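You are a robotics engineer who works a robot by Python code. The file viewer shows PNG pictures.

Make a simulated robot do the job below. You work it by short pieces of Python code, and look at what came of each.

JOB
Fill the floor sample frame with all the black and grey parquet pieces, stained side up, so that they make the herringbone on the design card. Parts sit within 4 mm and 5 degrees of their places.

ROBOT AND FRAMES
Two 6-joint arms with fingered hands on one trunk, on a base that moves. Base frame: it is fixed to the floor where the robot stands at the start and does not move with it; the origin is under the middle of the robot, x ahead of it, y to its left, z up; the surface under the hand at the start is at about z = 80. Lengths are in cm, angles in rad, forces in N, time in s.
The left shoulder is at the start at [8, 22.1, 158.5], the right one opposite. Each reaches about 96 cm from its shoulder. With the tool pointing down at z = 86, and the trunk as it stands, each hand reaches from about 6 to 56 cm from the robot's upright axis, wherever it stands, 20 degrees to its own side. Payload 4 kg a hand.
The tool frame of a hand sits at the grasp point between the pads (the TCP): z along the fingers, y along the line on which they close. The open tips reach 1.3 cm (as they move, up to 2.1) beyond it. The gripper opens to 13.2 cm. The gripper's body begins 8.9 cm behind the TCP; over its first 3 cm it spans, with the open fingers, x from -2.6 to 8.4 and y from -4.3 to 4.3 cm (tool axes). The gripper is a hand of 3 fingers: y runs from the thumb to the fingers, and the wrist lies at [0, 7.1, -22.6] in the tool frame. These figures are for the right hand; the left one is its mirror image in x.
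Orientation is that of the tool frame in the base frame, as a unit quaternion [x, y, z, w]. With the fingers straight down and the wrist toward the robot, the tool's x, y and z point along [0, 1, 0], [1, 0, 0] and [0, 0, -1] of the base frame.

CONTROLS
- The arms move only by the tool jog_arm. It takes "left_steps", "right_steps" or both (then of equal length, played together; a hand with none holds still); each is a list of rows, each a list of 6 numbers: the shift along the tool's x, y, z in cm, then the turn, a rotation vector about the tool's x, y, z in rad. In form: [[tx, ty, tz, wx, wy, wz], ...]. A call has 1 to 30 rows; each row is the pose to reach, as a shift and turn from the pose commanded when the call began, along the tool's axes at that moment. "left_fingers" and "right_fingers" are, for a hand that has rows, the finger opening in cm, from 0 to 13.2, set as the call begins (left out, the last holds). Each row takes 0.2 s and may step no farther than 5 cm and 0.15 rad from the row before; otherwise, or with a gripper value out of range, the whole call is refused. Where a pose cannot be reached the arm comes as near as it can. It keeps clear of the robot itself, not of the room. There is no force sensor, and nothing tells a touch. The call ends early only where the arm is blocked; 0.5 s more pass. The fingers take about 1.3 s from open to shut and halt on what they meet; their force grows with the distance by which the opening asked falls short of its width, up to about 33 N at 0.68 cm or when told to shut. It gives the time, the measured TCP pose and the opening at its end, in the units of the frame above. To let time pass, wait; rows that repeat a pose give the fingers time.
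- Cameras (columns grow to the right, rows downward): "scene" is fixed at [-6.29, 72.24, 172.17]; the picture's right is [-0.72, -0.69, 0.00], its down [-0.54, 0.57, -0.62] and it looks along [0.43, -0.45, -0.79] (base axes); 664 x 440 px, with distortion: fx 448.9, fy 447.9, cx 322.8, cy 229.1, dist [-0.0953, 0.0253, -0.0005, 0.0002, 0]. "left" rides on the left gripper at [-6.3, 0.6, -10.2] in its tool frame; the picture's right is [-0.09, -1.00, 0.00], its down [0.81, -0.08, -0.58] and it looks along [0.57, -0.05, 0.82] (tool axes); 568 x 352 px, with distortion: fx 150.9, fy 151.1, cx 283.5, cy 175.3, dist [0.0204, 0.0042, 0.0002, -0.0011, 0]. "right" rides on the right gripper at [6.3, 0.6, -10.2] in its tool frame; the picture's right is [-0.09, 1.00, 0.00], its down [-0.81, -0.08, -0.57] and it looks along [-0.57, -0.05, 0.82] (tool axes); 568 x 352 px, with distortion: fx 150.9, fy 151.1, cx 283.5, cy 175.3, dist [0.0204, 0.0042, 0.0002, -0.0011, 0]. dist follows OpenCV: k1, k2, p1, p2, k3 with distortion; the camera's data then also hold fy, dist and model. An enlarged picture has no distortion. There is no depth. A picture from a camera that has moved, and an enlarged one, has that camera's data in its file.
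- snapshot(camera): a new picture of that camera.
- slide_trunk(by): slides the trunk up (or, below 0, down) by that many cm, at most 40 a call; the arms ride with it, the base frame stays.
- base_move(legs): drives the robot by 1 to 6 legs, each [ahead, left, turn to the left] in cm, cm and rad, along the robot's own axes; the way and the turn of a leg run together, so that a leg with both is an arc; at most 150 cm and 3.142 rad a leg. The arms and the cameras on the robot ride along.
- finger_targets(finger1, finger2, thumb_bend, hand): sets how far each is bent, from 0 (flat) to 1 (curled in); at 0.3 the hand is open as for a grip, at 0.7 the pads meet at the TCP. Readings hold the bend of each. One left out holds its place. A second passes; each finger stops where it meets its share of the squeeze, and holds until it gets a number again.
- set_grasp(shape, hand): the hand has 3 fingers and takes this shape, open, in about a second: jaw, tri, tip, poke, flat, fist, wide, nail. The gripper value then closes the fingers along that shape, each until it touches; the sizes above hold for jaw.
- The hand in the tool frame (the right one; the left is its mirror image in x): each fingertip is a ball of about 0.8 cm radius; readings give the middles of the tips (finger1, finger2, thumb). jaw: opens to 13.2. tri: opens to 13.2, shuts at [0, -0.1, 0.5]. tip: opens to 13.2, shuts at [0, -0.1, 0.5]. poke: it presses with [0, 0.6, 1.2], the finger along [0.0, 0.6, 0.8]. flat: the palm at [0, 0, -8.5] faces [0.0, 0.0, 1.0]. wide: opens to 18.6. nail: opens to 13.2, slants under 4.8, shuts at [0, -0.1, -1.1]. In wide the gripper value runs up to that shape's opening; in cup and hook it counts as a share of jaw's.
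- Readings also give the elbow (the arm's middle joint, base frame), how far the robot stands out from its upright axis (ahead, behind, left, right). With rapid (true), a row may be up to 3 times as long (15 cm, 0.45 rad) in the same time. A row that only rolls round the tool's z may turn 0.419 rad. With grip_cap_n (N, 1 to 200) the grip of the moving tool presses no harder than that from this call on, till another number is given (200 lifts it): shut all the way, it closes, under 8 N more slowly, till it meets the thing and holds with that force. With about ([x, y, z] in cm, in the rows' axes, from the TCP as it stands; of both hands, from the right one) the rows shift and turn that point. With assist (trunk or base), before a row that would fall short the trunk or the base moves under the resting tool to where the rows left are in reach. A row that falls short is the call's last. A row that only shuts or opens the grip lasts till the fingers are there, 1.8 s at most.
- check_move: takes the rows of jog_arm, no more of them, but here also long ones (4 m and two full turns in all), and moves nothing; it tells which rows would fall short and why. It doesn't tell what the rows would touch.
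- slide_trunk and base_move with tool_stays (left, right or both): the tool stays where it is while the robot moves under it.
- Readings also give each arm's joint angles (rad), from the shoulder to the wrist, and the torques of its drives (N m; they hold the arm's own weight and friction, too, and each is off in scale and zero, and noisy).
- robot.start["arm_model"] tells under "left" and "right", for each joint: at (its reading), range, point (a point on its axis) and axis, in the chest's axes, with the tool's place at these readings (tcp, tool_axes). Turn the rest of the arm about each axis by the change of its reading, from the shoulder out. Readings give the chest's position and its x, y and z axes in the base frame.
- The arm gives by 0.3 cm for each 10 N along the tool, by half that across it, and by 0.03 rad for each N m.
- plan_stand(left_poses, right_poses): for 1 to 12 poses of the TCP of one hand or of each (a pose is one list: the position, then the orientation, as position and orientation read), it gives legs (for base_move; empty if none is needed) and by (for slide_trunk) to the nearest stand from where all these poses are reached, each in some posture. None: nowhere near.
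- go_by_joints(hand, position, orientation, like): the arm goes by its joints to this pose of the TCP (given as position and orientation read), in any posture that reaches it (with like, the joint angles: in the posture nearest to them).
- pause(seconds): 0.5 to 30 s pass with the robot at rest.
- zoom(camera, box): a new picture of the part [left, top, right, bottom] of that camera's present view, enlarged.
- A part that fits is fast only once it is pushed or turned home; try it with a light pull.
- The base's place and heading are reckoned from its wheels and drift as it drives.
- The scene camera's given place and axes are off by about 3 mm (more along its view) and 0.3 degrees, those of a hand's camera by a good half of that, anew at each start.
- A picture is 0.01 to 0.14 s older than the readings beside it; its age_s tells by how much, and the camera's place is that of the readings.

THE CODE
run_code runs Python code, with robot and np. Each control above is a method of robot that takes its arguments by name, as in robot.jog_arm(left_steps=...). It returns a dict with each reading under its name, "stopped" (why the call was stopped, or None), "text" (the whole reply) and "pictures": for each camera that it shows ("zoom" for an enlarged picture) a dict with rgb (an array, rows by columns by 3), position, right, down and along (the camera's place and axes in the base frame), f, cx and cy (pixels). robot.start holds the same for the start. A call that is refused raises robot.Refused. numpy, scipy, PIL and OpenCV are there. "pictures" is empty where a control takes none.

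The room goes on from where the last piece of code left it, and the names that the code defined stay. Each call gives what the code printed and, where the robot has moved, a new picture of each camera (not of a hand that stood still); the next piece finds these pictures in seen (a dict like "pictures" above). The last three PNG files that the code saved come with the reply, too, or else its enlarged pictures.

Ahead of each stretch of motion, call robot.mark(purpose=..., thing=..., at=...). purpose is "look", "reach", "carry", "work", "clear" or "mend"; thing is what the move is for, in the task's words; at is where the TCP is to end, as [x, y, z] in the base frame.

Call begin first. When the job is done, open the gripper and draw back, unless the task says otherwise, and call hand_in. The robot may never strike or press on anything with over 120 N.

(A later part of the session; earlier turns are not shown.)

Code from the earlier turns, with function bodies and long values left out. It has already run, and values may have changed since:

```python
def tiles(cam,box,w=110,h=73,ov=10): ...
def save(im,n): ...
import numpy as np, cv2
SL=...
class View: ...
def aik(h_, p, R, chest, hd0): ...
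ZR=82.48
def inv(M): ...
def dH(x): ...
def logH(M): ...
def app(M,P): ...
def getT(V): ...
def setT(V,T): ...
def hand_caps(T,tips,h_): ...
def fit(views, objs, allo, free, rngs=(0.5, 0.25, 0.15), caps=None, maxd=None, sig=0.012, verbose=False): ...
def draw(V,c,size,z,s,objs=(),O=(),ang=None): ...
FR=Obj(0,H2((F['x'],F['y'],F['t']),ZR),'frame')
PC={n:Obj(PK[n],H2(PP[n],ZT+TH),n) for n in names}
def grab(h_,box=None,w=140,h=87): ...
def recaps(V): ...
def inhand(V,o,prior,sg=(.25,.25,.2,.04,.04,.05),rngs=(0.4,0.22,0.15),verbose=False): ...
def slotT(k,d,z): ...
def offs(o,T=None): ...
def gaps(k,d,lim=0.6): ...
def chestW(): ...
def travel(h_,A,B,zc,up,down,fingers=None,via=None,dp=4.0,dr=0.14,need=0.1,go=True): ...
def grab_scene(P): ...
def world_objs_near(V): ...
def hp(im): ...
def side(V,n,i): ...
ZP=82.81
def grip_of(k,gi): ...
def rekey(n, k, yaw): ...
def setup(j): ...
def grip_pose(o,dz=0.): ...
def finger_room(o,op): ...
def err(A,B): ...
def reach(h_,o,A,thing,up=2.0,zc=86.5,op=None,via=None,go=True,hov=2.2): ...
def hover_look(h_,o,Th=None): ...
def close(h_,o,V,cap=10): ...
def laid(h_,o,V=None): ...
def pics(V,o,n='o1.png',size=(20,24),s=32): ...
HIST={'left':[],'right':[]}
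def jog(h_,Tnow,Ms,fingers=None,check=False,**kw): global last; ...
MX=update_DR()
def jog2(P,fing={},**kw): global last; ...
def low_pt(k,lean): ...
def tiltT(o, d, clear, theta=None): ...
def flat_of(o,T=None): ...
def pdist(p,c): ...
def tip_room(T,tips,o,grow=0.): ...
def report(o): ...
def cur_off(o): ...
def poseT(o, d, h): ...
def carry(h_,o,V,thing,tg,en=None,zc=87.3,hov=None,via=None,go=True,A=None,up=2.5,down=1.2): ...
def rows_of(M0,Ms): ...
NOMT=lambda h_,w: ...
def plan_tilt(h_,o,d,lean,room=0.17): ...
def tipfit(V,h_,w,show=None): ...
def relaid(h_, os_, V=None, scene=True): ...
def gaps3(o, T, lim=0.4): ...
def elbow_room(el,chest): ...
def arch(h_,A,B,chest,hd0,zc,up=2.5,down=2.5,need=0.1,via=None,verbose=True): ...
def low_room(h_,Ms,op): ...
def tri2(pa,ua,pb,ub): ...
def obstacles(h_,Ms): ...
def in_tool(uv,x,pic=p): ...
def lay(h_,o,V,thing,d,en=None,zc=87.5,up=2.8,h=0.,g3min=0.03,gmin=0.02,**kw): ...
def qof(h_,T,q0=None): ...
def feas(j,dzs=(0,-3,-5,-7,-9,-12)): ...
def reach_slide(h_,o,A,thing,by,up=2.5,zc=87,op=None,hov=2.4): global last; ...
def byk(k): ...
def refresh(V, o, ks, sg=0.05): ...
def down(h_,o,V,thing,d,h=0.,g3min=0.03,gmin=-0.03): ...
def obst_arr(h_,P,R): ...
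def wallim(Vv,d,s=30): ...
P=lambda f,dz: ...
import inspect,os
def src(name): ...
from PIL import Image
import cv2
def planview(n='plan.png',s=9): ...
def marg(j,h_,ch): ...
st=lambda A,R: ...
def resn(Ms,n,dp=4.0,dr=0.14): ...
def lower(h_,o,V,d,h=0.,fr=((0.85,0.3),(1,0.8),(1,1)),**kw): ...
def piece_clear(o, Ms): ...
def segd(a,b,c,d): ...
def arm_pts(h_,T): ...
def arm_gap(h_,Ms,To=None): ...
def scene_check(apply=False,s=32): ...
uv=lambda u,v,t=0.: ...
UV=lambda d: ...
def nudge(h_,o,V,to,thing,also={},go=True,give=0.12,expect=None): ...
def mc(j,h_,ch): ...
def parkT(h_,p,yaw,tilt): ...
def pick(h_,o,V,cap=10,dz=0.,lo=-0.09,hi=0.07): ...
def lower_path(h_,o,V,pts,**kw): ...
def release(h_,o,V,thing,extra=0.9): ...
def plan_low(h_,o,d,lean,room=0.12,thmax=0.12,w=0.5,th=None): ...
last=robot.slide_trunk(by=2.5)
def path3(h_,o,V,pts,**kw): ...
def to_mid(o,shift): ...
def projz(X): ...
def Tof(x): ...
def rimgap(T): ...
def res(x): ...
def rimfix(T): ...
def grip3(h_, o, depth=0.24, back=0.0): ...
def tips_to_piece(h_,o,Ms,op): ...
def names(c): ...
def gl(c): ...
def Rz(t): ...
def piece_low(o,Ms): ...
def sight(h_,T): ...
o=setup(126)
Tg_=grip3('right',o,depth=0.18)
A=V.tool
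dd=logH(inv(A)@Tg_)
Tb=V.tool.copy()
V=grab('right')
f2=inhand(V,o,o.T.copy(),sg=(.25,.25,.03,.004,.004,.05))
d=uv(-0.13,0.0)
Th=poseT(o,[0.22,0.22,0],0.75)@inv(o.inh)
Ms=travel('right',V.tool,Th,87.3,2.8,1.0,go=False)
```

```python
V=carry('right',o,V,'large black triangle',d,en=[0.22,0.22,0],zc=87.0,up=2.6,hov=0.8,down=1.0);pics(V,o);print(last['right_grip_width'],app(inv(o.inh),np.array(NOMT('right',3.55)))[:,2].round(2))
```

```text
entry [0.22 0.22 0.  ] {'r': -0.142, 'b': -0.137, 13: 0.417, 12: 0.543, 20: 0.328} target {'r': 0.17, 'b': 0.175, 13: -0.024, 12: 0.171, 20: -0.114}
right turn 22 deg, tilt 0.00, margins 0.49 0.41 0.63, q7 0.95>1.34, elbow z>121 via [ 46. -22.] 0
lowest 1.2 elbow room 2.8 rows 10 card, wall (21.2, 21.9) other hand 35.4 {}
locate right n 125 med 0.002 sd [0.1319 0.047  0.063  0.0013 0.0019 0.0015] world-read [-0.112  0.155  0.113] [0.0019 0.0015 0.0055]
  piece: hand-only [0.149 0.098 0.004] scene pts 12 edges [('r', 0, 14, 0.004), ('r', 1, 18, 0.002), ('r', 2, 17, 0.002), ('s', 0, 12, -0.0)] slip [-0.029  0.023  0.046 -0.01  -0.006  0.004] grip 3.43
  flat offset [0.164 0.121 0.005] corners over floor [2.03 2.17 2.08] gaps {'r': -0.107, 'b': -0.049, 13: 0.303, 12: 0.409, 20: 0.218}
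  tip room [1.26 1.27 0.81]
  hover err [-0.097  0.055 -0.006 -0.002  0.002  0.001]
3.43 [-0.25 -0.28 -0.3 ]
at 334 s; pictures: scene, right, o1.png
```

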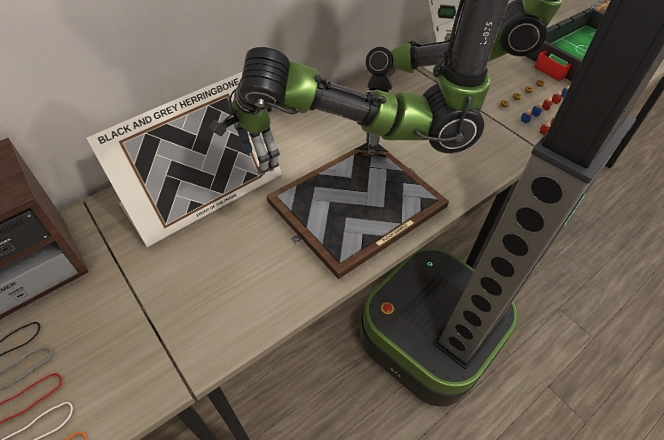

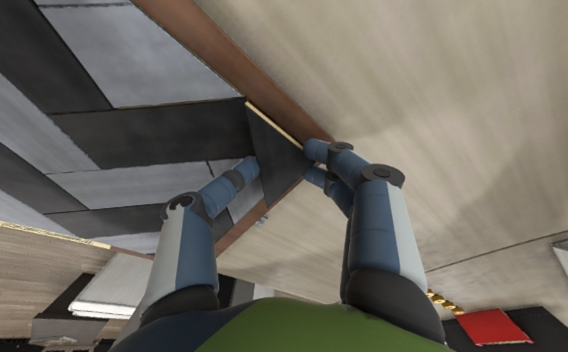

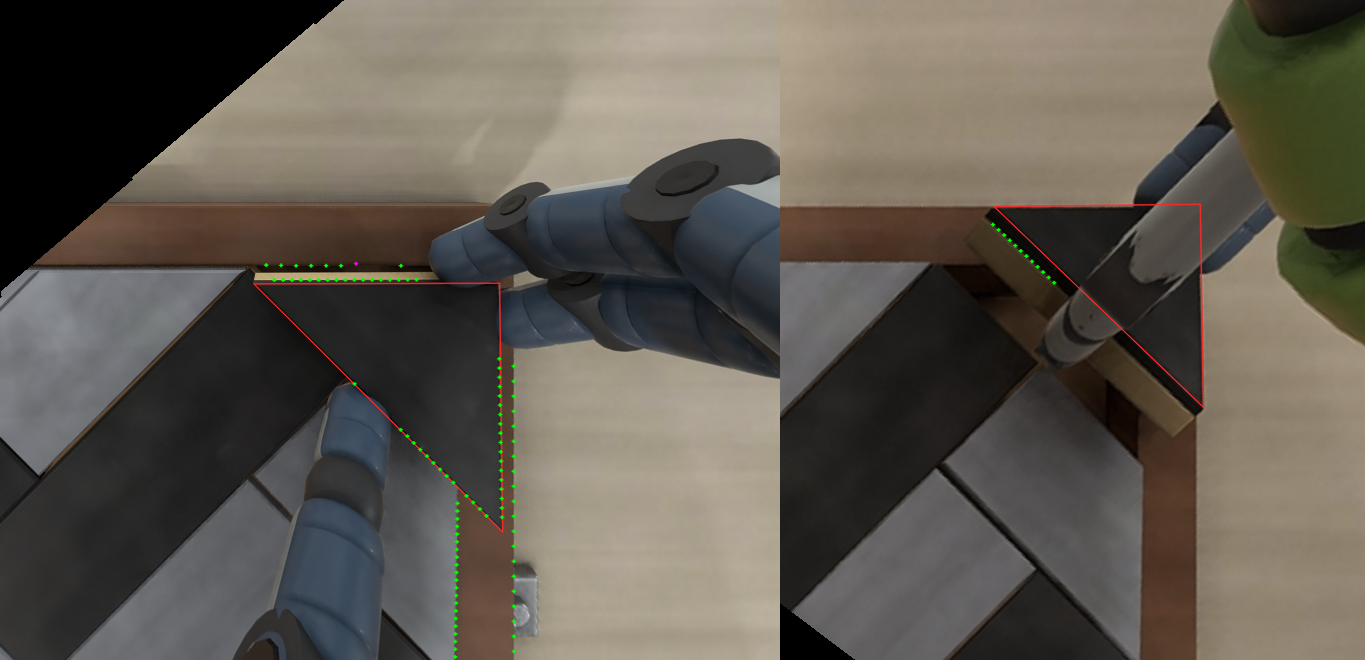

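```python
def measure2(h_,o,V,sg=(.1,.1,.06,.01,.01,.02)):
    Sv=grab_scene(o.poly());Sv.caps=hand_caps(V.tool,V.tips,h_);allo=[FR]+list(PC.values());pri=V.tool@o.inh
    f2=fit([V,Sv],world_objs_near(V)+[o],allo,[(V,[.2,.2,.12,.003,.003,.004],V.prior),(o,sg,pri)],rngs=(0.2,0.15),only={id(Sv):[o]});V.tool=getT(V)@inv(MX[h_]);o.inh=inv(V.tool)@o.T;V.O=f2['O'];V.Sv=Sv
    print('sd',f2['sd'].round(3).tolist(),[(x['V'].name[0],x['o'].k,x['tag'],x['i'],len(x['r']),round(float(np.median(x['r'])),3)) for x in f2['O']]);report(o);print('tip room',tip_room(V.tool,NOMT(h_,last[h_+'_grip_width']),o));return V
V=measure2('right',o,V);pics(V,o,size=(16,20),s=40)
```

```text
sd [[0.049, 0.041, 0.045, 0.001, 0.002, 0.001], [0.028, 0.027, 0.031, 0.005, 0.005, 0.004]] [('r', 0, 'out', 0, 23, -0.004), ('r', 0, 'out', 1, 37, 0.001), ('r', 7, 'far', 1, 23, -0.0), ('r', 16, 'far', 0, 21, 0.006), ('r', 20, 'far', 1, 22, 0.0), ('r', 21, 'far', 0, 14, 0.001), ('r', 21, 'far', 1, 18, -0.002), ('r', 21, 'near', 2, 17, -0.0), ('s', 21, 'near', 0, 22, -0.002), ('s', 21, 'far', 1, 16, 0.002), ('s', 21, 'far', 2, 3, -0.007)]
  flat offset [0.153 0.103 0.006] corners over floor [2.04 2.21 2.09] gaps {'r': -0.099, 'b': -0.032, 13: 0.279, 12: 0.385, 20: 0.198}
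tip room [1.3  1.3  0.86]
at 334 s; pictures: o1.png
```

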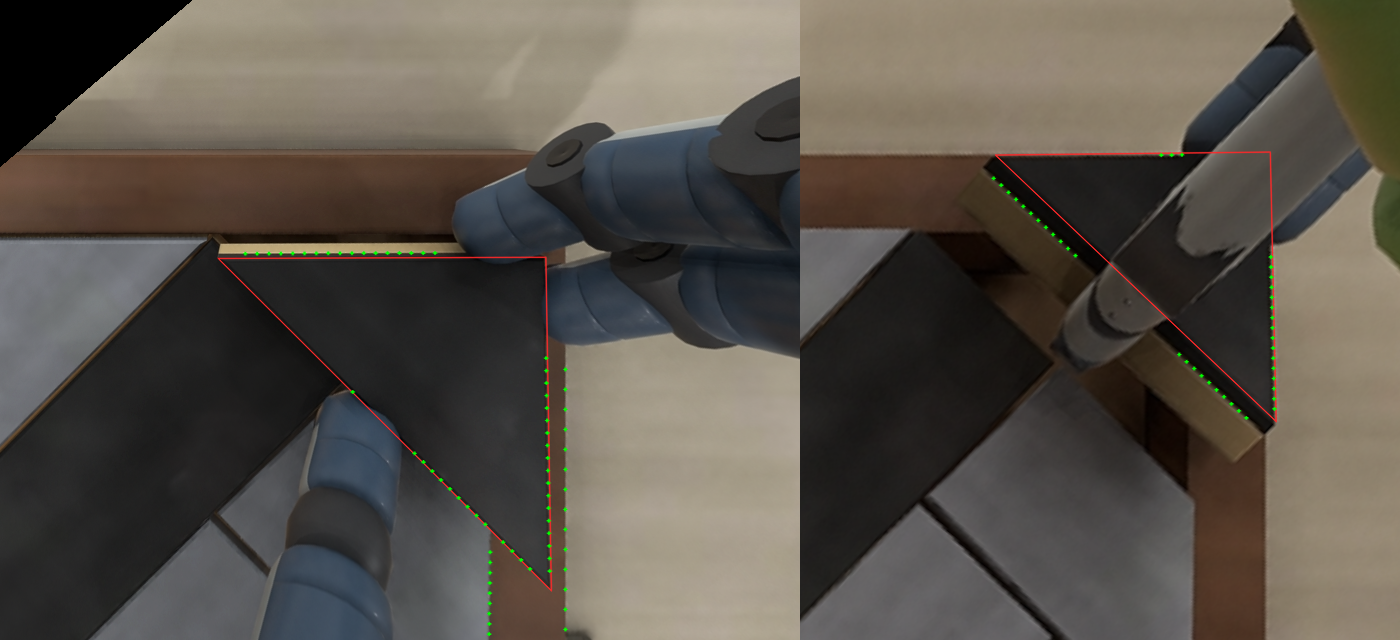

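```python
d=uv(-0.14,0.0);plan_low('right',o,d,[1,1],room=0.03);cl,th=o.clear,o.theta
V=path3('right',o,V,[([0.16,0.14,0],1.6,0),([0.14,0.14,0],1.27,0),(d+[0.015,0.015,0],1.25,0),(d,(1.25+cl)/2,th/2),(d,cl+0.02,th)])
u21=UV(cur_off(o))[0]
w_=UV(offs(byk(20)));byk(20).T=slotT(20,uv(min(w_[0],u21+0.055),w_[1],-0.003),ZP)
w_=UV(offs(byk(13)));byk(13).T=slotT(13,uv(min(w_[0],u21+0.055),w_[1],w_[2]),ZP)
V=measure2('right',o,V);print(gaps3(o,o.T),last['right_grip_width']);pics(V,o,size=(16,20),s=40)
```

```text
theta 0.091 low edge 0.82 high edge 1.25 (rim 1.07, tops 1.40) tip room [0.08 0.03 0.04] [0.05 0.   0.07] q [-0.52  0.1   0.    1.12  0.76 -1.37  1.25] margin 0.64 3D {'r': 0.164, 'b': 0.169, 13: -0.013, 12: 0.171, 20: -0.1} flat {'r': 0.177, 'b': 0.182, 13: -0.034, 12: 0.171, 20: -0.124}
planned tip room [np.float64(0.33), np.float64(-0.0), np.float64(-0.02), np.float64(0.01), np.float64(0.05)]
locate right n 111 med 0.003 sd [0.1454 0.0508 0.063  0.0014 0.002  0.0015] world-read [-0.177  0.118 -0.02 ] [ 0.0003 -0.0003  0.0032]
  piece: hand-only [-0.011  0.09   0.001] scene pts 34 edges [('r', 0, 12, 0.002), ('r', 1, 18, 0.0), ('r', 2, 17, 0.001), ('s', 0, 19, 0.0), ('s', 2, 15, 0.0)] slip [ 0.005  0.009 -0.005 -0.007 -0.005  0.001] grip 3.36
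  flat offset [-0.105 -0.08   0.003] corners over floor [1.3  1.34 0.89] gaps {'r': 0.171, 'b': 0.157, 13: -0.025, 12: 0.157, 20: -0.114}
  tip room [0.13 0.09 0.1 ]
  err [ 0.02   0.012  0.055  0.002 -0.003  0.001] torq [-0.72, 9.05, 1.25, 6.19, 0.44, 0.13, -0.13] 3D {'r': 0.177, 'b': 0.15, 13: -0.004, 12: 0.155, 20: -0.089} uv [-0.131 -0.018  0.003]
sd [[0.049, 0.042, 0.048, 0.001, 0.002, 0.001], [0.027, 0.027, 0.031, 0.005, 0.005, 0.004]] [('r', 0, 'out', 0, 15, -0.0), ('r', 0, 'out', 1, 38, -0.002), ('r', 7, 'far', 1, 23, -0.003), ('r', 16, 'far', 0, 19, 0.007), ('r', 20, 'far', 1, 23, 0.012), ('r', 6, 'far', 0, 5, 0.005), ('r', 21, 'far', 0, 12, 0.002), ('r', 21, 'far', 1, 18, -0.002), ('r', 21, 'near', 2, 17, 0.001), ('s', 21, 'near', 0, 25, -0.001), ('s', 21, 'far', 1, 15, 0.003), ('s', 21, 'far', 2, 16, -0.001)]
  flat offset [-0.117 -0.084  0.001] corners over floor [1.3  1.36 0.89] gaps {'r': 0.191, 'b': 0.164, 13: 0.005, 12: 0.149, 20: 0.003}
tip room [0.19 0.14 0.14]
{'r': 0.19, 'b': 0.157, 13: 0.026, 12: 0.145, 20: 0.026} 3.36
at 335 s; pictures: scene, right, o1.png
```

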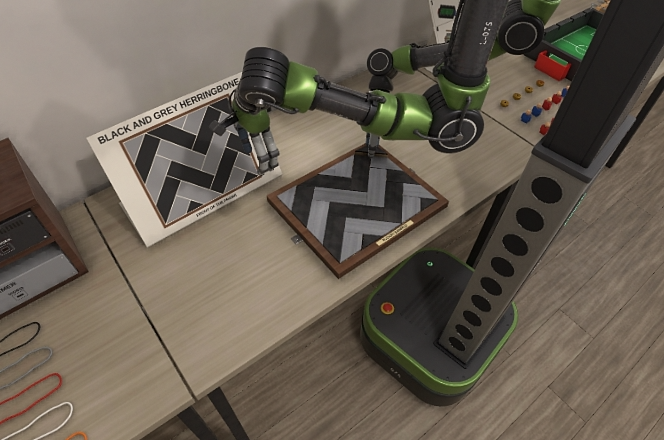

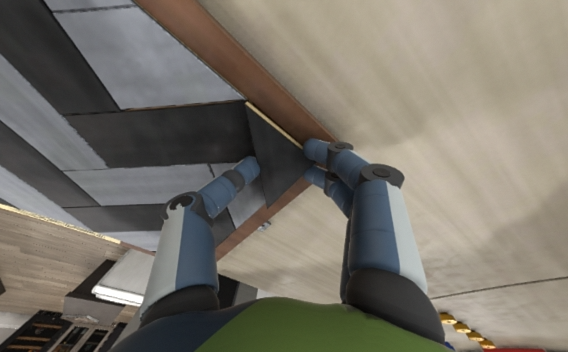

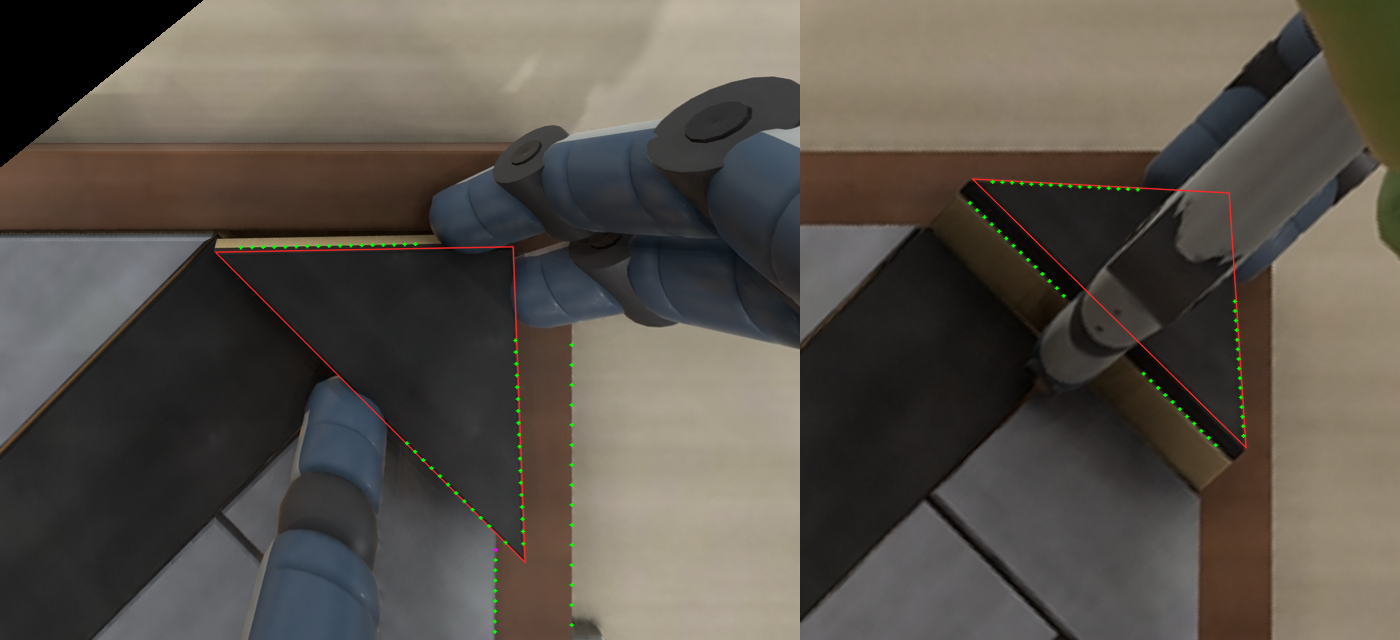

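```python
inh0=o.inh.copy()
V=path3('right',o,V,[(uv(-0.125,-0.01),0.80,0.091)]);V=measure2('right',o,V);print(gaps3(o,o.T),last['right_grip_width'],'in-hand change',logH(inv(inh0)@o.inh).round(3));pics(V,o,size=(16,20),s=40)
```

```text
planned tip room [np.float64(0.04)]
locate right n 125 med 0.003 sd [0.145  0.0459 0.0636 0.0012 0.0019 0.0015] world-read [-0.069  0.161  0.066] [0.0003 0.0003 0.0061]
  piece: hand-only [-0.073  0.171  0.001] scene pts 18 edges [('r', 0, 12, 0.0), ('r', 1, 18, 0.0), ('r', 2, 17, -0.0)] slip [-0.006  0.     0.002 -0.001 -0.     0.   ] grip 3.38
  flat offset [-0.167  0.058  0.001] corners over floor [1.35 1.42 0.94] gaps {'r': 0.239, 'b': 0.022, 13: 0.07, 12: 0.149, 20: 0.068}
  tip room [0.22 0.18 0.18]
  err [ 0.163  0.046  0.15  -0.001  0.007  0.001] torq [0.05, 8.28, 0.77, 4.78, 0.2, 0.21, -0.17] 3D {'r': 0.242, 'b': 0.015, 13: 0.091, 12: 0.112, 20: 0.09} uv [-0.077 -0.159  0.001]
sd [[0.049, 0.041, 0.048, 0.001, 0.002, 0.001], [0.026, 0.027, 0.031, 0.005, 0.005, 0.004]] [('r', 0, 'out', 0, 21, -0.002), ('r', 0, 'out', 1, 39, -0.002), ('r', 7, 'far', 1, 23, -0.003), ('r', 16, 'far', 0, 18, 0.005), ('r', 20, 'far', 1, 23, 0.006), ('r', 6, 'far', 0, 5, 0.004), ('r', 21, 'far', 0, 12, 0.001), ('r', 21, 'far', 1, 18, 0.0), ('r', 21, 'near', 2, 17, 0.001), ('s', 21, 'near', 0, 25, 0.001), ('s', 21, 'far', 1, 16, 0.002), ('s', 21, 'far', 2, 16, -0.002)]
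  flat offset [-0.137 -0.097  0.001] corners over floor [1.29 1.37 0.89] gaps {'r': 0.211, 'b': 0.178, 13: -0.019, 12: 0.144, 20: -0.02}
tip room [0.21 0.16 0.16]
{'r': 0.211, 'b': 0.171, 13: 0.003, 12: 0.139, 20: 0.001} 3.38 in-hand change [ 0.002 -0.006 -0.011 -0.001 -0.001 -0.001]
at 336 s; pictures: scene, o1.png
```

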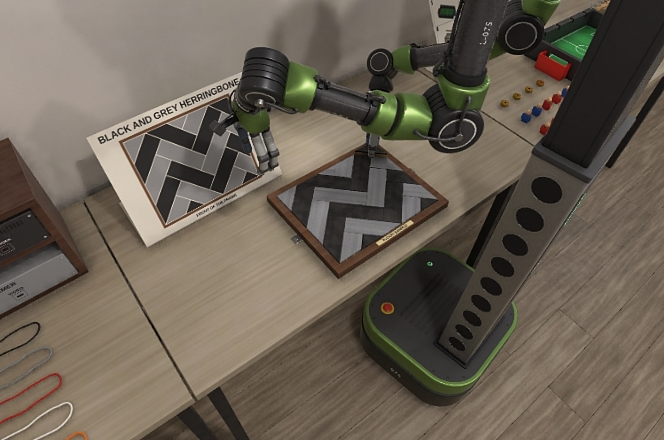

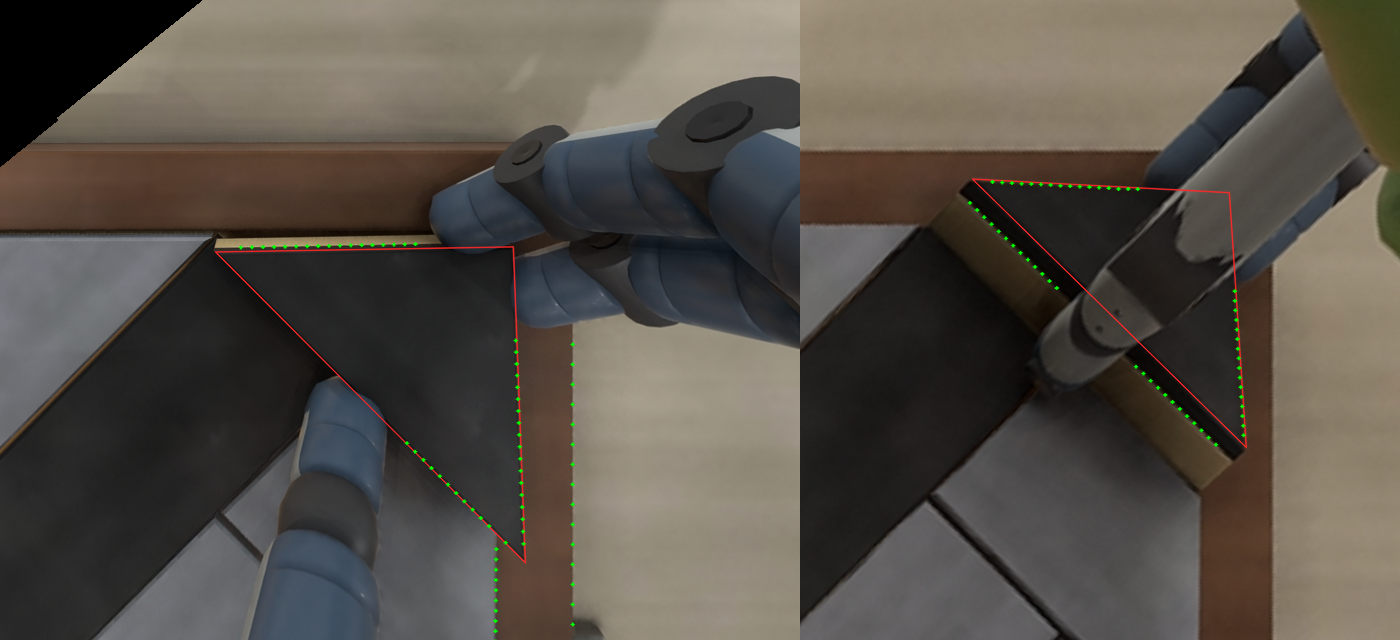

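```python
def rect_view(Vw,c,size,z,s):
    xs=np.arange(-size[0]/2,size[0]/2,1/s);ys=np.arange(size[1]/2,-size[1]/2,-1/s);Xg,Yg=np.meshgrid(xs+c[0],ys+c[1])
    P=app(FR.T,np.c_[Xg.ravel(),Yg.ravel(),np.full(Xg.size,z-ZR)]);return P,Xg.shape
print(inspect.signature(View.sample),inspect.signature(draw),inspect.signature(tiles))
q20=byk(20);cW=app(FR.T,np.array([12.5,8.,0]))[:2]
T20=q20.T.copy();q20.T=slotT(20,[0.025,-0.018,-0.016],ZP);im1=draw(V.Sv,cW,(10,11),ZP,64,[q20],[]);q20.T=T20;im2=draw(V.Sv,cW,(10,11),ZP,64,[q20],[]);im3=draw(V.Sv,cW,(10,11),ZP,64,[],[])
save(np.hstack([im1,im2]),'o1.png');save(np.hstack([im3,draw(V,cW,(10,11),ZP,64,[],[])]),'o2.png')
print([ (np.round(x['r']['right_joint torques'],1).tolist() if 'r' in x else list(x.keys())) if isinstance(x,dict) else type(x) for x in HIST['right'][-2:]])
```

```text
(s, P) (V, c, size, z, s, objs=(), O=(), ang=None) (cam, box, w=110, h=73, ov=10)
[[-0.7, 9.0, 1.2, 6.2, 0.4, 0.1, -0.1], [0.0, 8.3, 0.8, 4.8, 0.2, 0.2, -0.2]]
at 336 s; pictures: o1.png, o2.png
```

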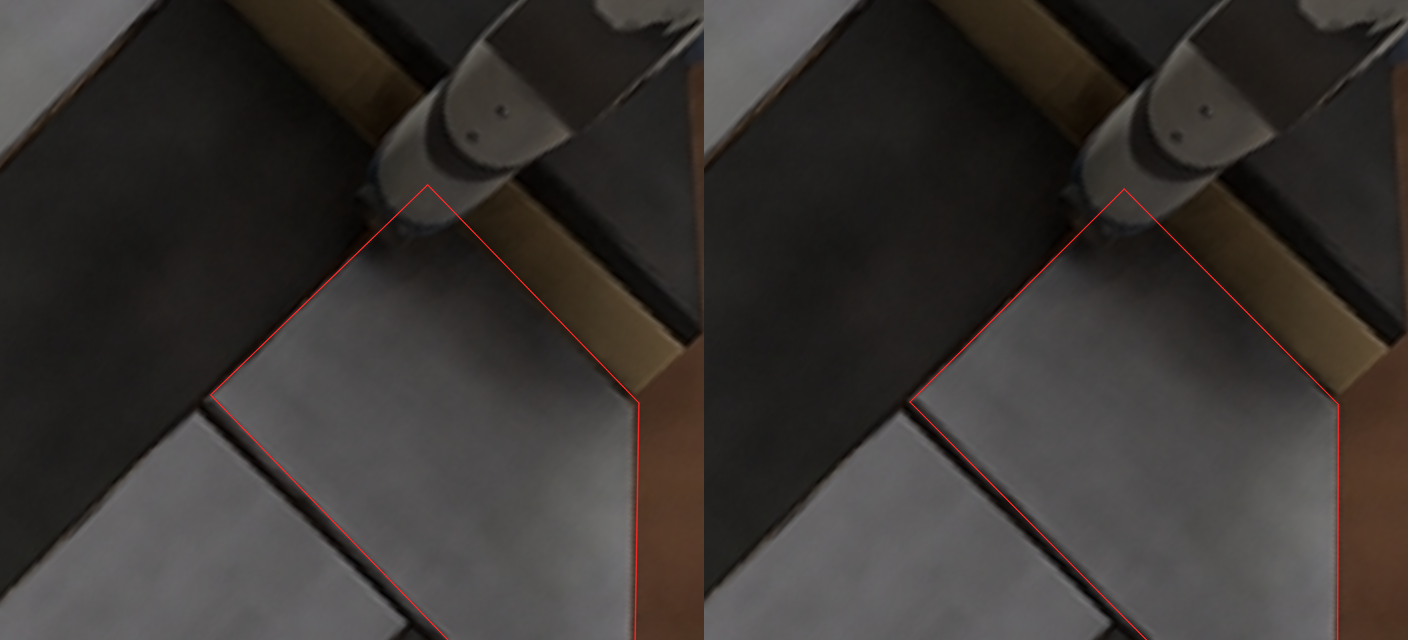

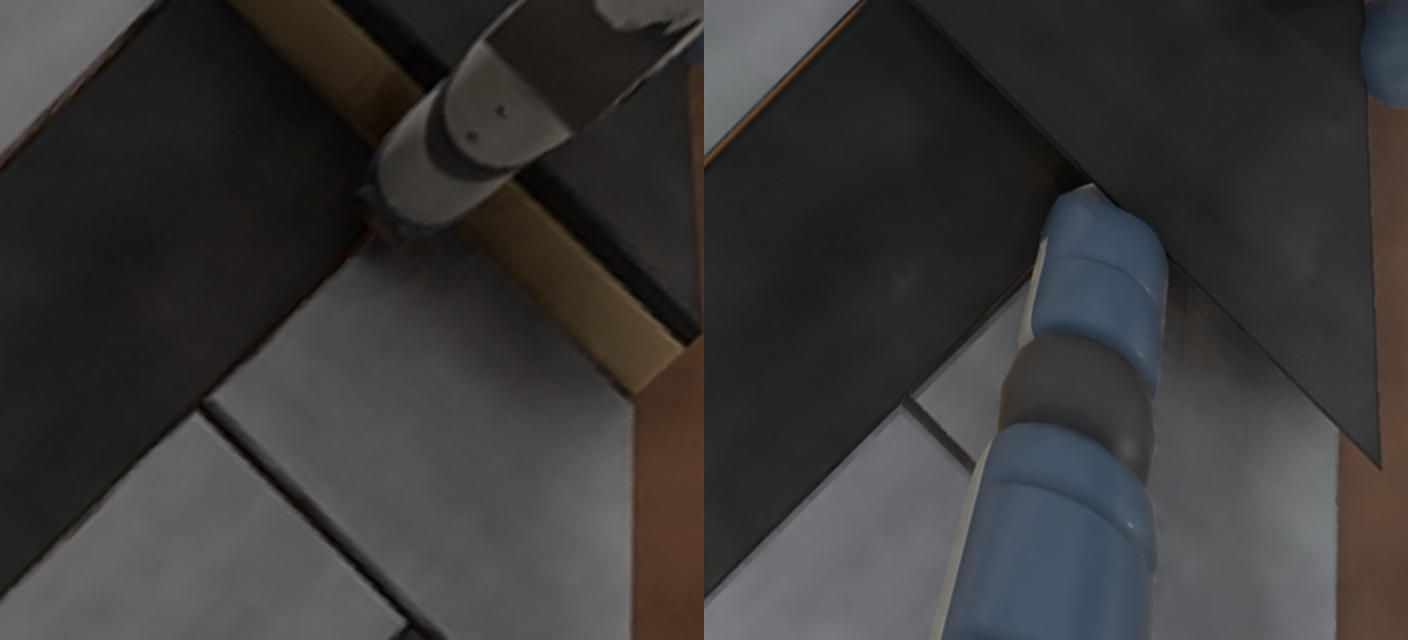

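```python
byk(20).T=slotT(20,uv(-0.055,0.03,-0.006),ZP)
def path4(h_,o,V,pts):
    Ms=[tiltT(o,np.array(d,float),c,t)@inv(o.inh) for d,c,t in pts];inh0=o.inh.copy();print('asked',err(Ms[-1],V.tool));jog(h_,V.tool,Ms)
    V=grab(h_);o.T=getT(V)@inv(MX[h_])@o.inh;V.tool=getT(V)@inv(MX[h_]);V.f=dict(O=[])
    Sv=grab_scene(o.poly());allo=[FR]+list(PC.values())
    f=fit([V],world_objs_near(V),allo,[(V,[.1,.1,.06,.003,.003,.004],Ms[-1]@MX[h_])],rngs=(0.3,0.15));V.prior=Ms[-1]@MX[h_];V.tool=getT(V)@inv(MX[h_]);recaps(V);o.T=V.tool@o.inh
    V=measure2(h_,o,V);print('3D',gaps3(o,o.T),'grip',last[h_+'_grip_width'],'in-hand change',logH(inv(inh0)@o.inh).round(3),'torq',last[h_+'_joint torques']);return V
print(UV(cur_off(o)))
V=path4('right',o,V,[(uv(-0.085,-0.01),0.85,0.091)]);pics(V,o,size=(16,20),s=40)
```

```text
[-0.165 -0.028  0.001]
asked [ 0.017 -0.081 -0.051  0.003 -0.008 -0.001]
sd [[0.049, 0.04, 0.047, 0.001, 0.002, 0.001], [0.027, 0.026, 0.031, 0.005, 0.005, 0.004]] [('r', 0, 'out', 0, 21, -0.004), ('r', 0, 'out', 1, 39, -0.002), ('r', 7, 'far', 1, 23, -0.0), ('r', 16, 'far', 0, 19, 0.005), ('r', 20, 'far', 1, 23, 0.005), ('r', 6, 'far', 0, 5, 0.009), ('r', 21, 'far', 0, 11, 0.002), ('r', 21, 'far', 1, 18, -0.001), ('r', 21, 'near', 2, 17, 0.001), ('s', 21, 'near', 0, 25, -0.001), ('s', 21, 'far', 1, 15, 0.003), ('s', 21, 'far', 2, 16, 0.0)]
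  flat offset [-0.112 -0.075  0.   ] corners over floor [1.3  1.31 0.88] gaps {'r': 0.19, 'b': 0.158, 13: 0.014, 12: 0.145, 20: -0.02}
tip room [0.2  0.12 0.12]
3D {'r': 0.184, 'b': 0.152, 13: 0.033, 12: 0.144, 20: 0.001} grip 3.38 in-hand change [-0.006  0.     0.009 -0.    -0.     0.   ] torq [-1.03, 7.68, 0.93, 5.1, -0.29, 0.29, -0.2]
at 336 s; pictures: scene, o1.png
```

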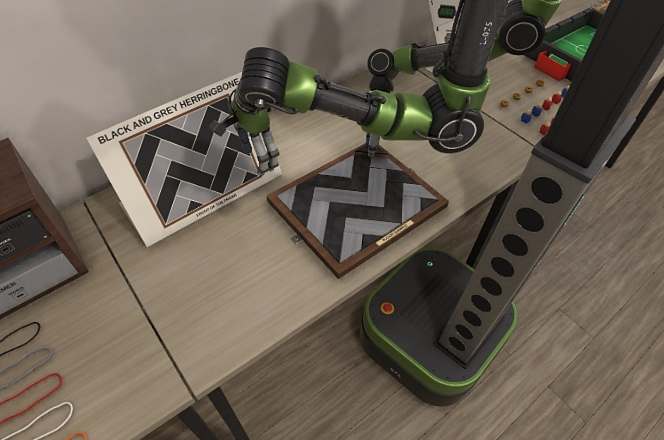

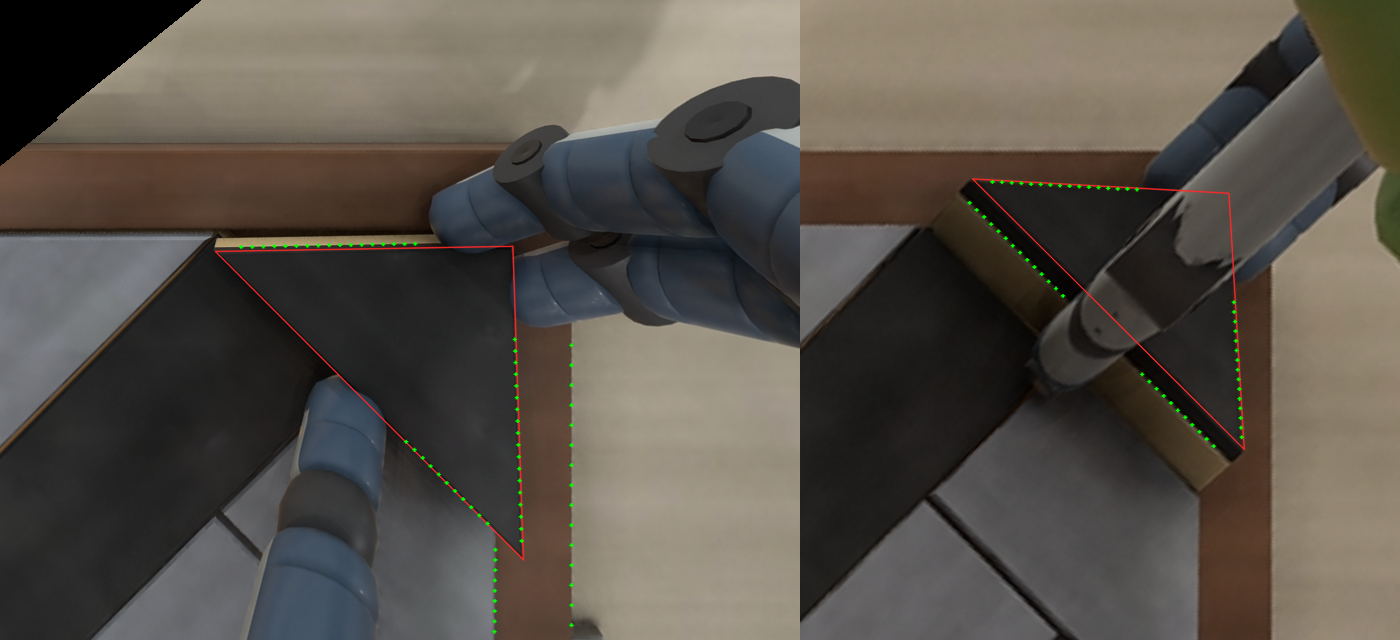

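```python
robot.mark(purpose='clear',thing='large black triangle',at=V.tool[:3,3].tolist())
Tb=V.tool.copy();d0=cur_off(o);jog('right',Tb,[Tb],fingers=o.g[2]+0.9)
o.T=slotT(21,d0+[0.06,0.06,0],ZP);V=grab('right');allo=[FR]+list(PC.values())
f=fit([V],world_objs_near(V),allo,[(V,[.08,.08,.08,.003,.003,.004],Tb@MX['right'])],rngs=(0.3,0.15));V.tool=getT(V)@inv(MX['right']);V.f=f;recaps(V)
V=laid('right',o,V);pics(V,o,size=(16,20),s=40)
```

```text
free fit: top [-0.1  -0.13 -0.1 ] sd z [0.02  0.01  0.008]
  laid R12 21 sd [0.01  0.009 0.003] edges [('r', 1, 24, 0.001), ('r', 2, 22, 0.002), ('s', 1, 5, -0.04), ('s', 2, 17, -0.084)]
  offset [-0.027  0.086  0.   ] gaps {'r': 0.103, 'b': -0.004, 13: 0.188, 12: 0.271, 20: 0.154}
at 338 s; pictures: scene, right, o1.png
```

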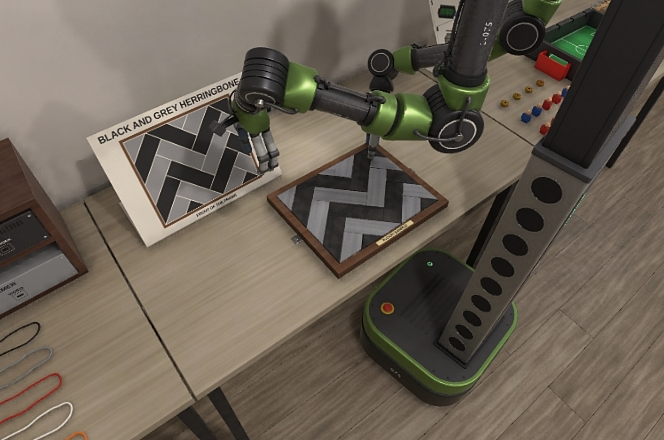

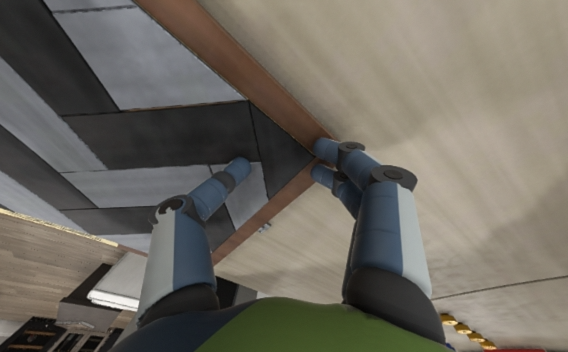

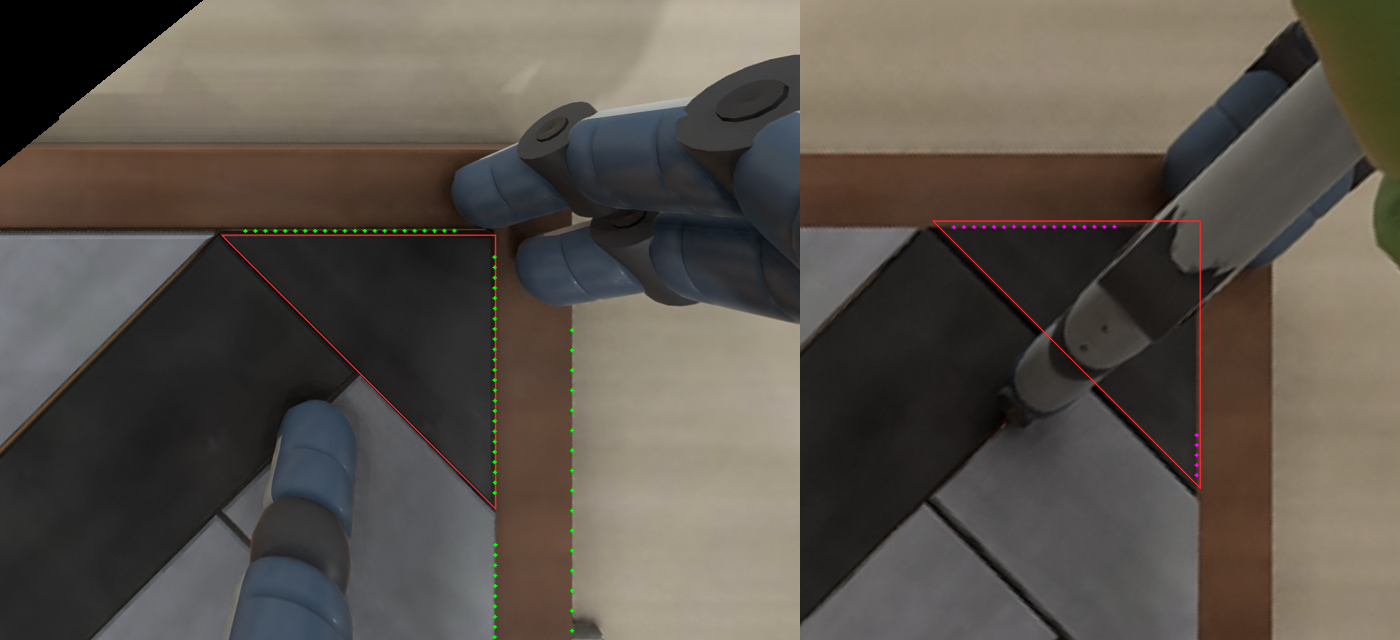

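```python
best=[]
for p_ in ([50,-32,100],[52,-30,102],[55,-30,100],[50,-35,104]):
    for yw in (-54,-70,-85):
        T_=parkT('right',p_,yw,0.15);q,m,el=aik('right',T_[:3,3],T_[:3,:3],chestW(),0.);best.append((round(float(m),2),p_,yw,round(float(elbow_room(el[None],chestW())[0]),1),obst_arr('right',T_[None,:3,3],T_[None,:3,:3])[0].round(1)))
print(*best,sep='\n')
```

```text
(-0.01, [50, -32, 100], -54, 8.0, array([25.1]))
(0.14, [50, -32, 100], -70, 6.5, array([25.5]))
(0.3, [50, -32, 100], -85, 5.0, array([26.1]))
(-0.03, [52, -30, 102], -54, 9.9, array([25.8]))
(0.13, [52, -30, 102], -70, 8.4, array([26.1]))
(0.29, [52, -30, 102], -85, 6.9, array([26.8]))
(0.02, [55, -30, 100], -54, 12.3, array([23.7]))
(0.17, [55, -30, 100], -70, 10.8, array([23.8]))
(0.33, [55, -30, 100], -85, 9.3, array([24.4]))
(-0.16, [50, -35, 104], -54, 8.5, array([24.2]))
(-0.02, [50, -35, 104], -70, 7.0, array([24.3]))
(0.14, [50, -35, 104], -85, 5.3, array([24.9]))
at 338 s; pictures: none, as the robot has not moved
```

```python
PR=parkT('right',[54,-31,98],-75,0.15)
robot.mark(purpose='clear',thing='large black triangle',at=PR[:3,3].tolist())
travel('right',V.tool,PR,90,2.8,0.,fingers=6.5)
o.T=slotT(21,[-0.03,-0.02,0],ZP)
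Sv0=scene_check(s=30)
z=robot.zoom(camera='scene',box=[255,135,460,280]);Image.fromarray(z['pictures']['zoom']['rgb']).resize((1328,880),Image.LANCZOS).save('z2.png')
```

```text
right turn -21 deg, tilt 0.00, margins 0.65 0.25 0.25, q7 1.25>1.27, elbow z>121 via [ 52. -20.] 0
lowest 2.4 elbow room 9.4 rows 9 card, wall (21.5, 20.2) other hand 35.9 {}
1 [-0.011  0.007  0.011] -> [-0.011  0.032  0.009] sd [0.018 0.099 0.005]
2 [ 0.031 -0.061 -0.008] -> [ 0.031 -0.061 -0.008] sd [0.1  0.1  0.01]
3 [-0.005  0.016 -0.004] -> [-0.005  0.016 -0.004] sd [0.1  0.1  0.01]
4 [-0.043  0.11  -0.001] -> [-0.043  0.11  -0.001] sd [0.1  0.1  0.01]
5 [-0.06   0.119 -0.002] -> [-0.06   0.119 -0.002] sd [0.1  0.1  0.01]
6 [ 0.082 -0.047 -0.001] -> [ 0.081 -0.046 -0.001] sd [0.059 0.081 0.006]
7 [-0.069  0.042 -0.004] -> [-0.069  0.042 -0.004] sd [0.1  0.1  0.01]
8 [-0.088  0.014 -0.008] -> [-0.088  0.014 -0.008] sd [0.1  0.1  0.01]
9 [-0.    -0.1   -0.003] -> [-0.    -0.1   -0.003] sd [0.1  0.1  0.01]
10 [-0.015 -0.14   0.   ] -> [-0.015 -0.1   -0.001] sd [0.026 0.099 0.005]
11 [-0.02  -0.035 -0.005] -> [-0.02  -0.003 -0.001] sd [0.018 0.099 0.005]
12 [-0.086 -0.054  0.002] -> [-0.086 -0.017  0.   ] sd [0.021 0.099 0.005]
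13 [-0.029 -0.078  0.004] -> [-0.029 -0.078  0.004] sd [0.1  0.1  0.01]
14 [-0.048 -0.042 -0.003] -> [-0.048 -0.042 -0.003] sd [0.1  0.1  0.01]
15 [-0.089  0.011 -0.005] -> [-0.089  0.011 -0.005] sd [0.1  0.1  0.01]
16 [-0.069  0.03  -0.002] -> [-0.069  0.03  -0.002] sd [0.1  0.1  0.01]
17 [-0.081 -0.021  0.002] -> [-0.081 -0.021  0.002] sd [0.1  0.1  0.01]
18 [-0.098  0.021 -0.006] -> [-0.105  0.021  0.   ] sd [0.099 0.022 0.005]
19 [-0.059 -0.031 -0.004] -> [-0.09  -0.031 -0.001] sd [0.099 0.022 0.005]
20 [-0.018 -0.06  -0.006] -> [-0.017 -0.06  -0.01 ] sd [0.099 0.022 0.005]
21 [-0.03 -0.02  0.  ] -> [-0.074  0.006  0.001] sd [0.017 0.025 0.006]
at 340 s; pictures: scene, right, sc.png, z2.png
```

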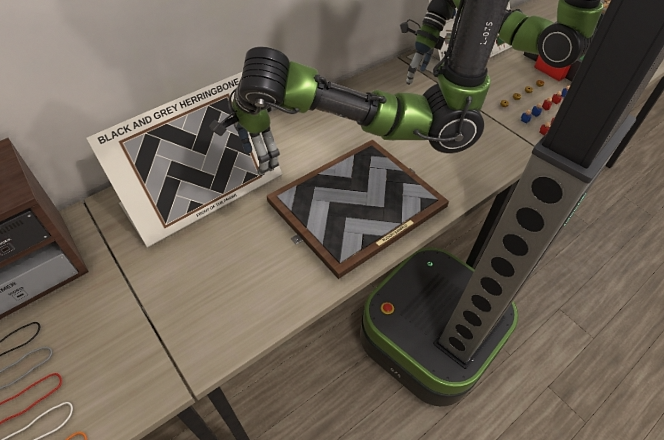

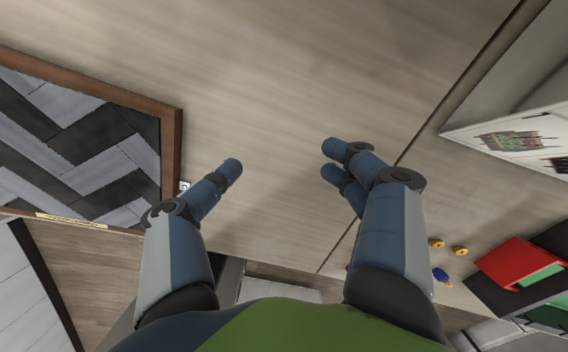

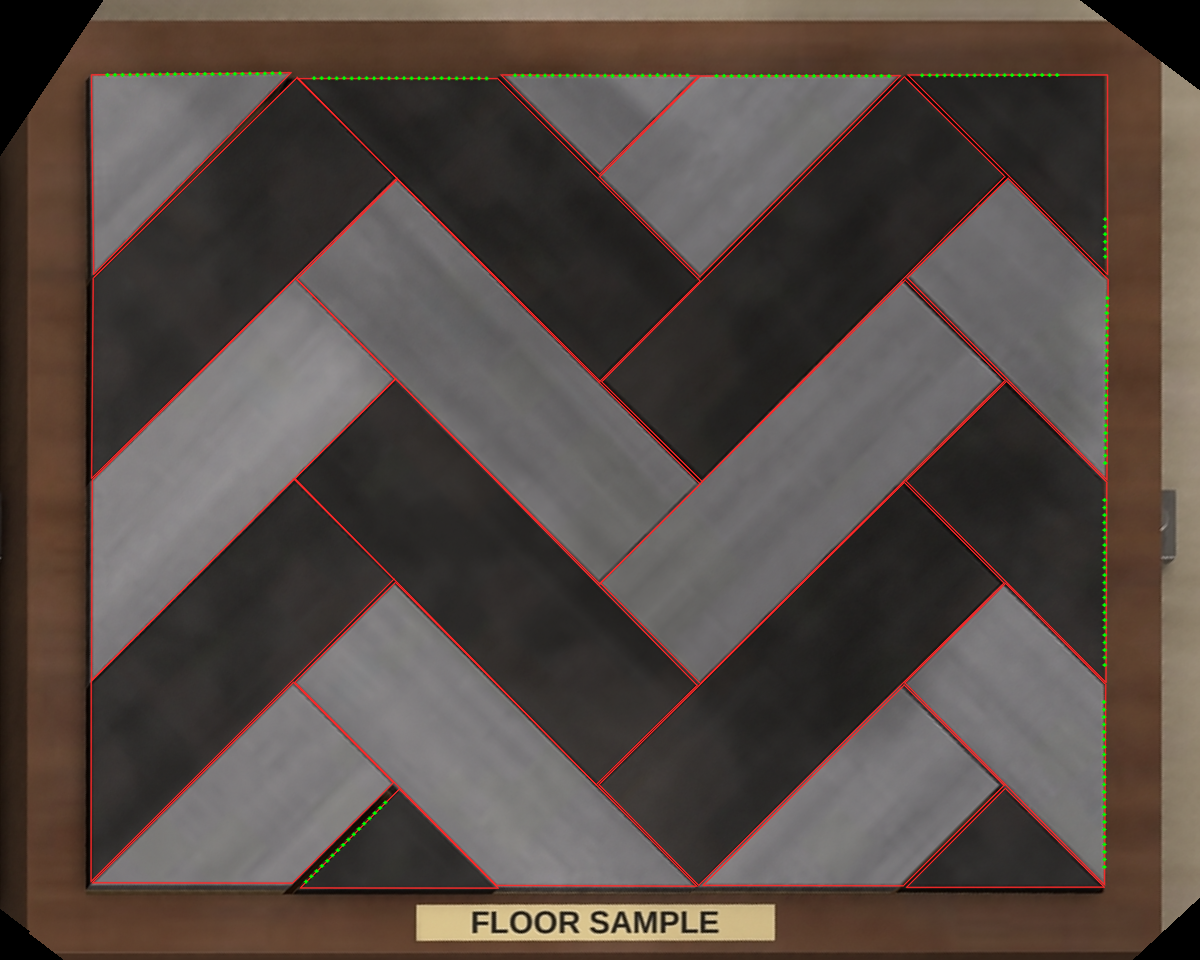

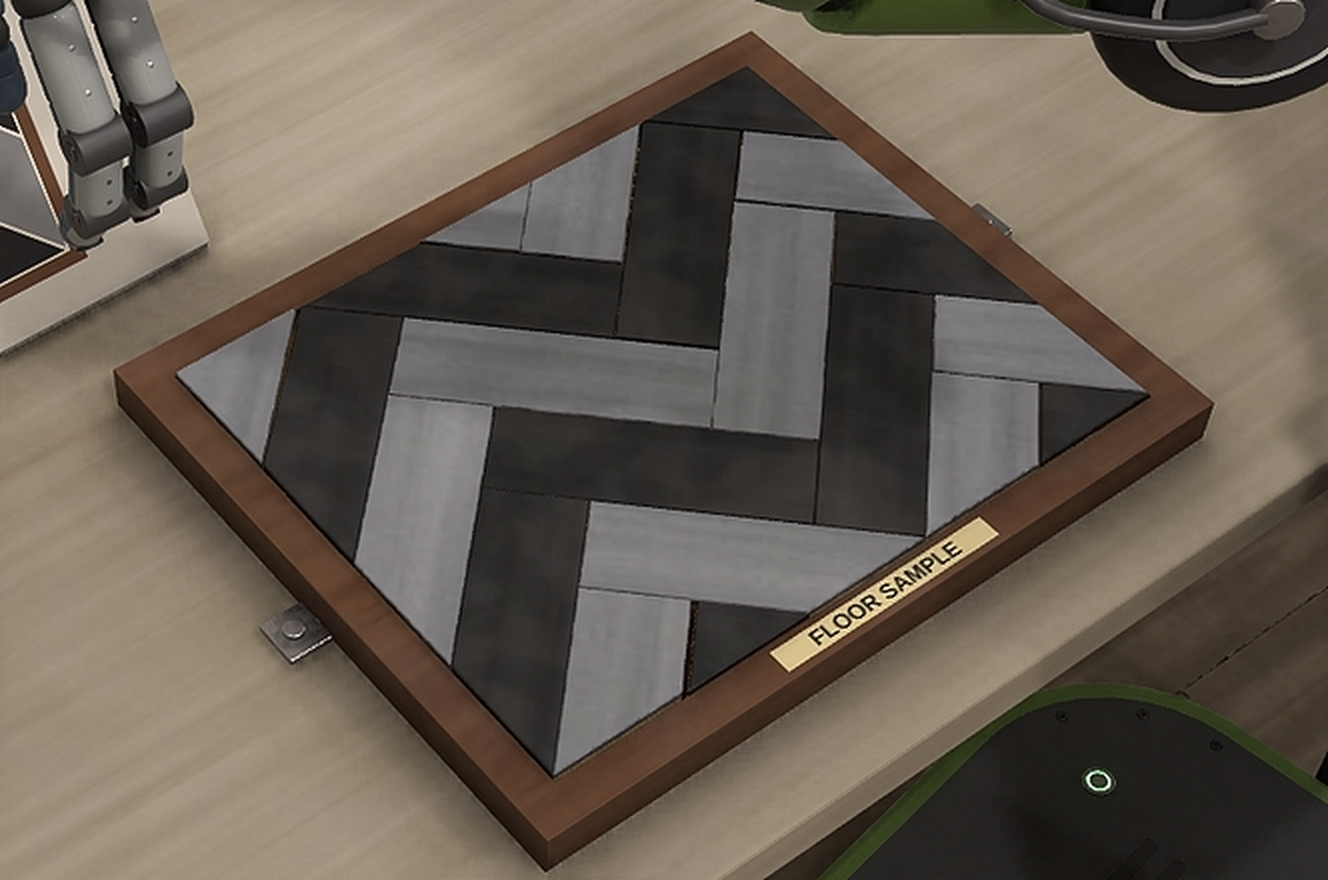

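```python
s0=robot.start['pictures']['scene']['rgb'];s1=robot.snapshot(camera='scene')['pictures']['scene']['rgb']
src_=np.float32([[122,140],[229,96],[270,180],[166,225]]);dst_=np.float32([[20,20],[620,20],[620,500],[20,500]])
card=cv2.warpPerspective(s0,cv2.getPerspectiveTransform(src_,dst_),(640,560),flags=cv2.INTER_CUBIC)
flo=draw(Sv0,FR.T[:2,3],(32,36.5),ZP,17.5,[],[]);flo=cv2.resize(flo,(640,560))
save(np.hstack([card,flo]),'cmp.png');save(np.hstack([s0,s1]),'room.png')
for q in sorted(PC.values(),key=lambda q:q.k): print(q.k,SL[q.k][0],'%.1f mm %.1f deg'%(10*np.hypot(*offs(q)[:2]),np.degrees(offs(q)[2])),end='; ')
print(last['left_position'],last['right_position'],last['left_grip_width'],last['right_grip_width'])
```

```text
1 g 0.1 mm 0.6 deg; 2 k 0.7 mm -0.5 deg; 3 g 0.2 mm -0.2 deg; 4 k 1.2 mm -0.0 deg; 5 g 1.3 mm -0.1 deg; 6 k 0.9 mm -0.1 deg; 7 g 0.8 mm -0.2 deg; 8 k 0.9 mm -0.5 deg; 9 g 1.0 mm -0.2 deg; 10 k 1.4 mm 0.0 deg; 11 g 0.4 mm -0.3 deg; 12 g 1.0 mm 0.1 deg; 13 k 0.8 mm 0.2 deg; 14 g 0.6 mm -0.2 deg; 15 k 0.9 mm -0.3 deg; 16 g 0.7 mm -0.1 deg; 17 k 0.8 mm 0.1 deg; 18 g 1.0 mm -0.3 deg; 19 k 0.7 mm -0.2 deg; 20 g 0.6 mm -0.3 deg; 21 k 0.4 mm 0.0 deg; [50.68, 31.81, 108.23] [53.92, -31.26, 97.57] 5.58 6.46
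at 340 s; pictures: cmp.png, room.png
```

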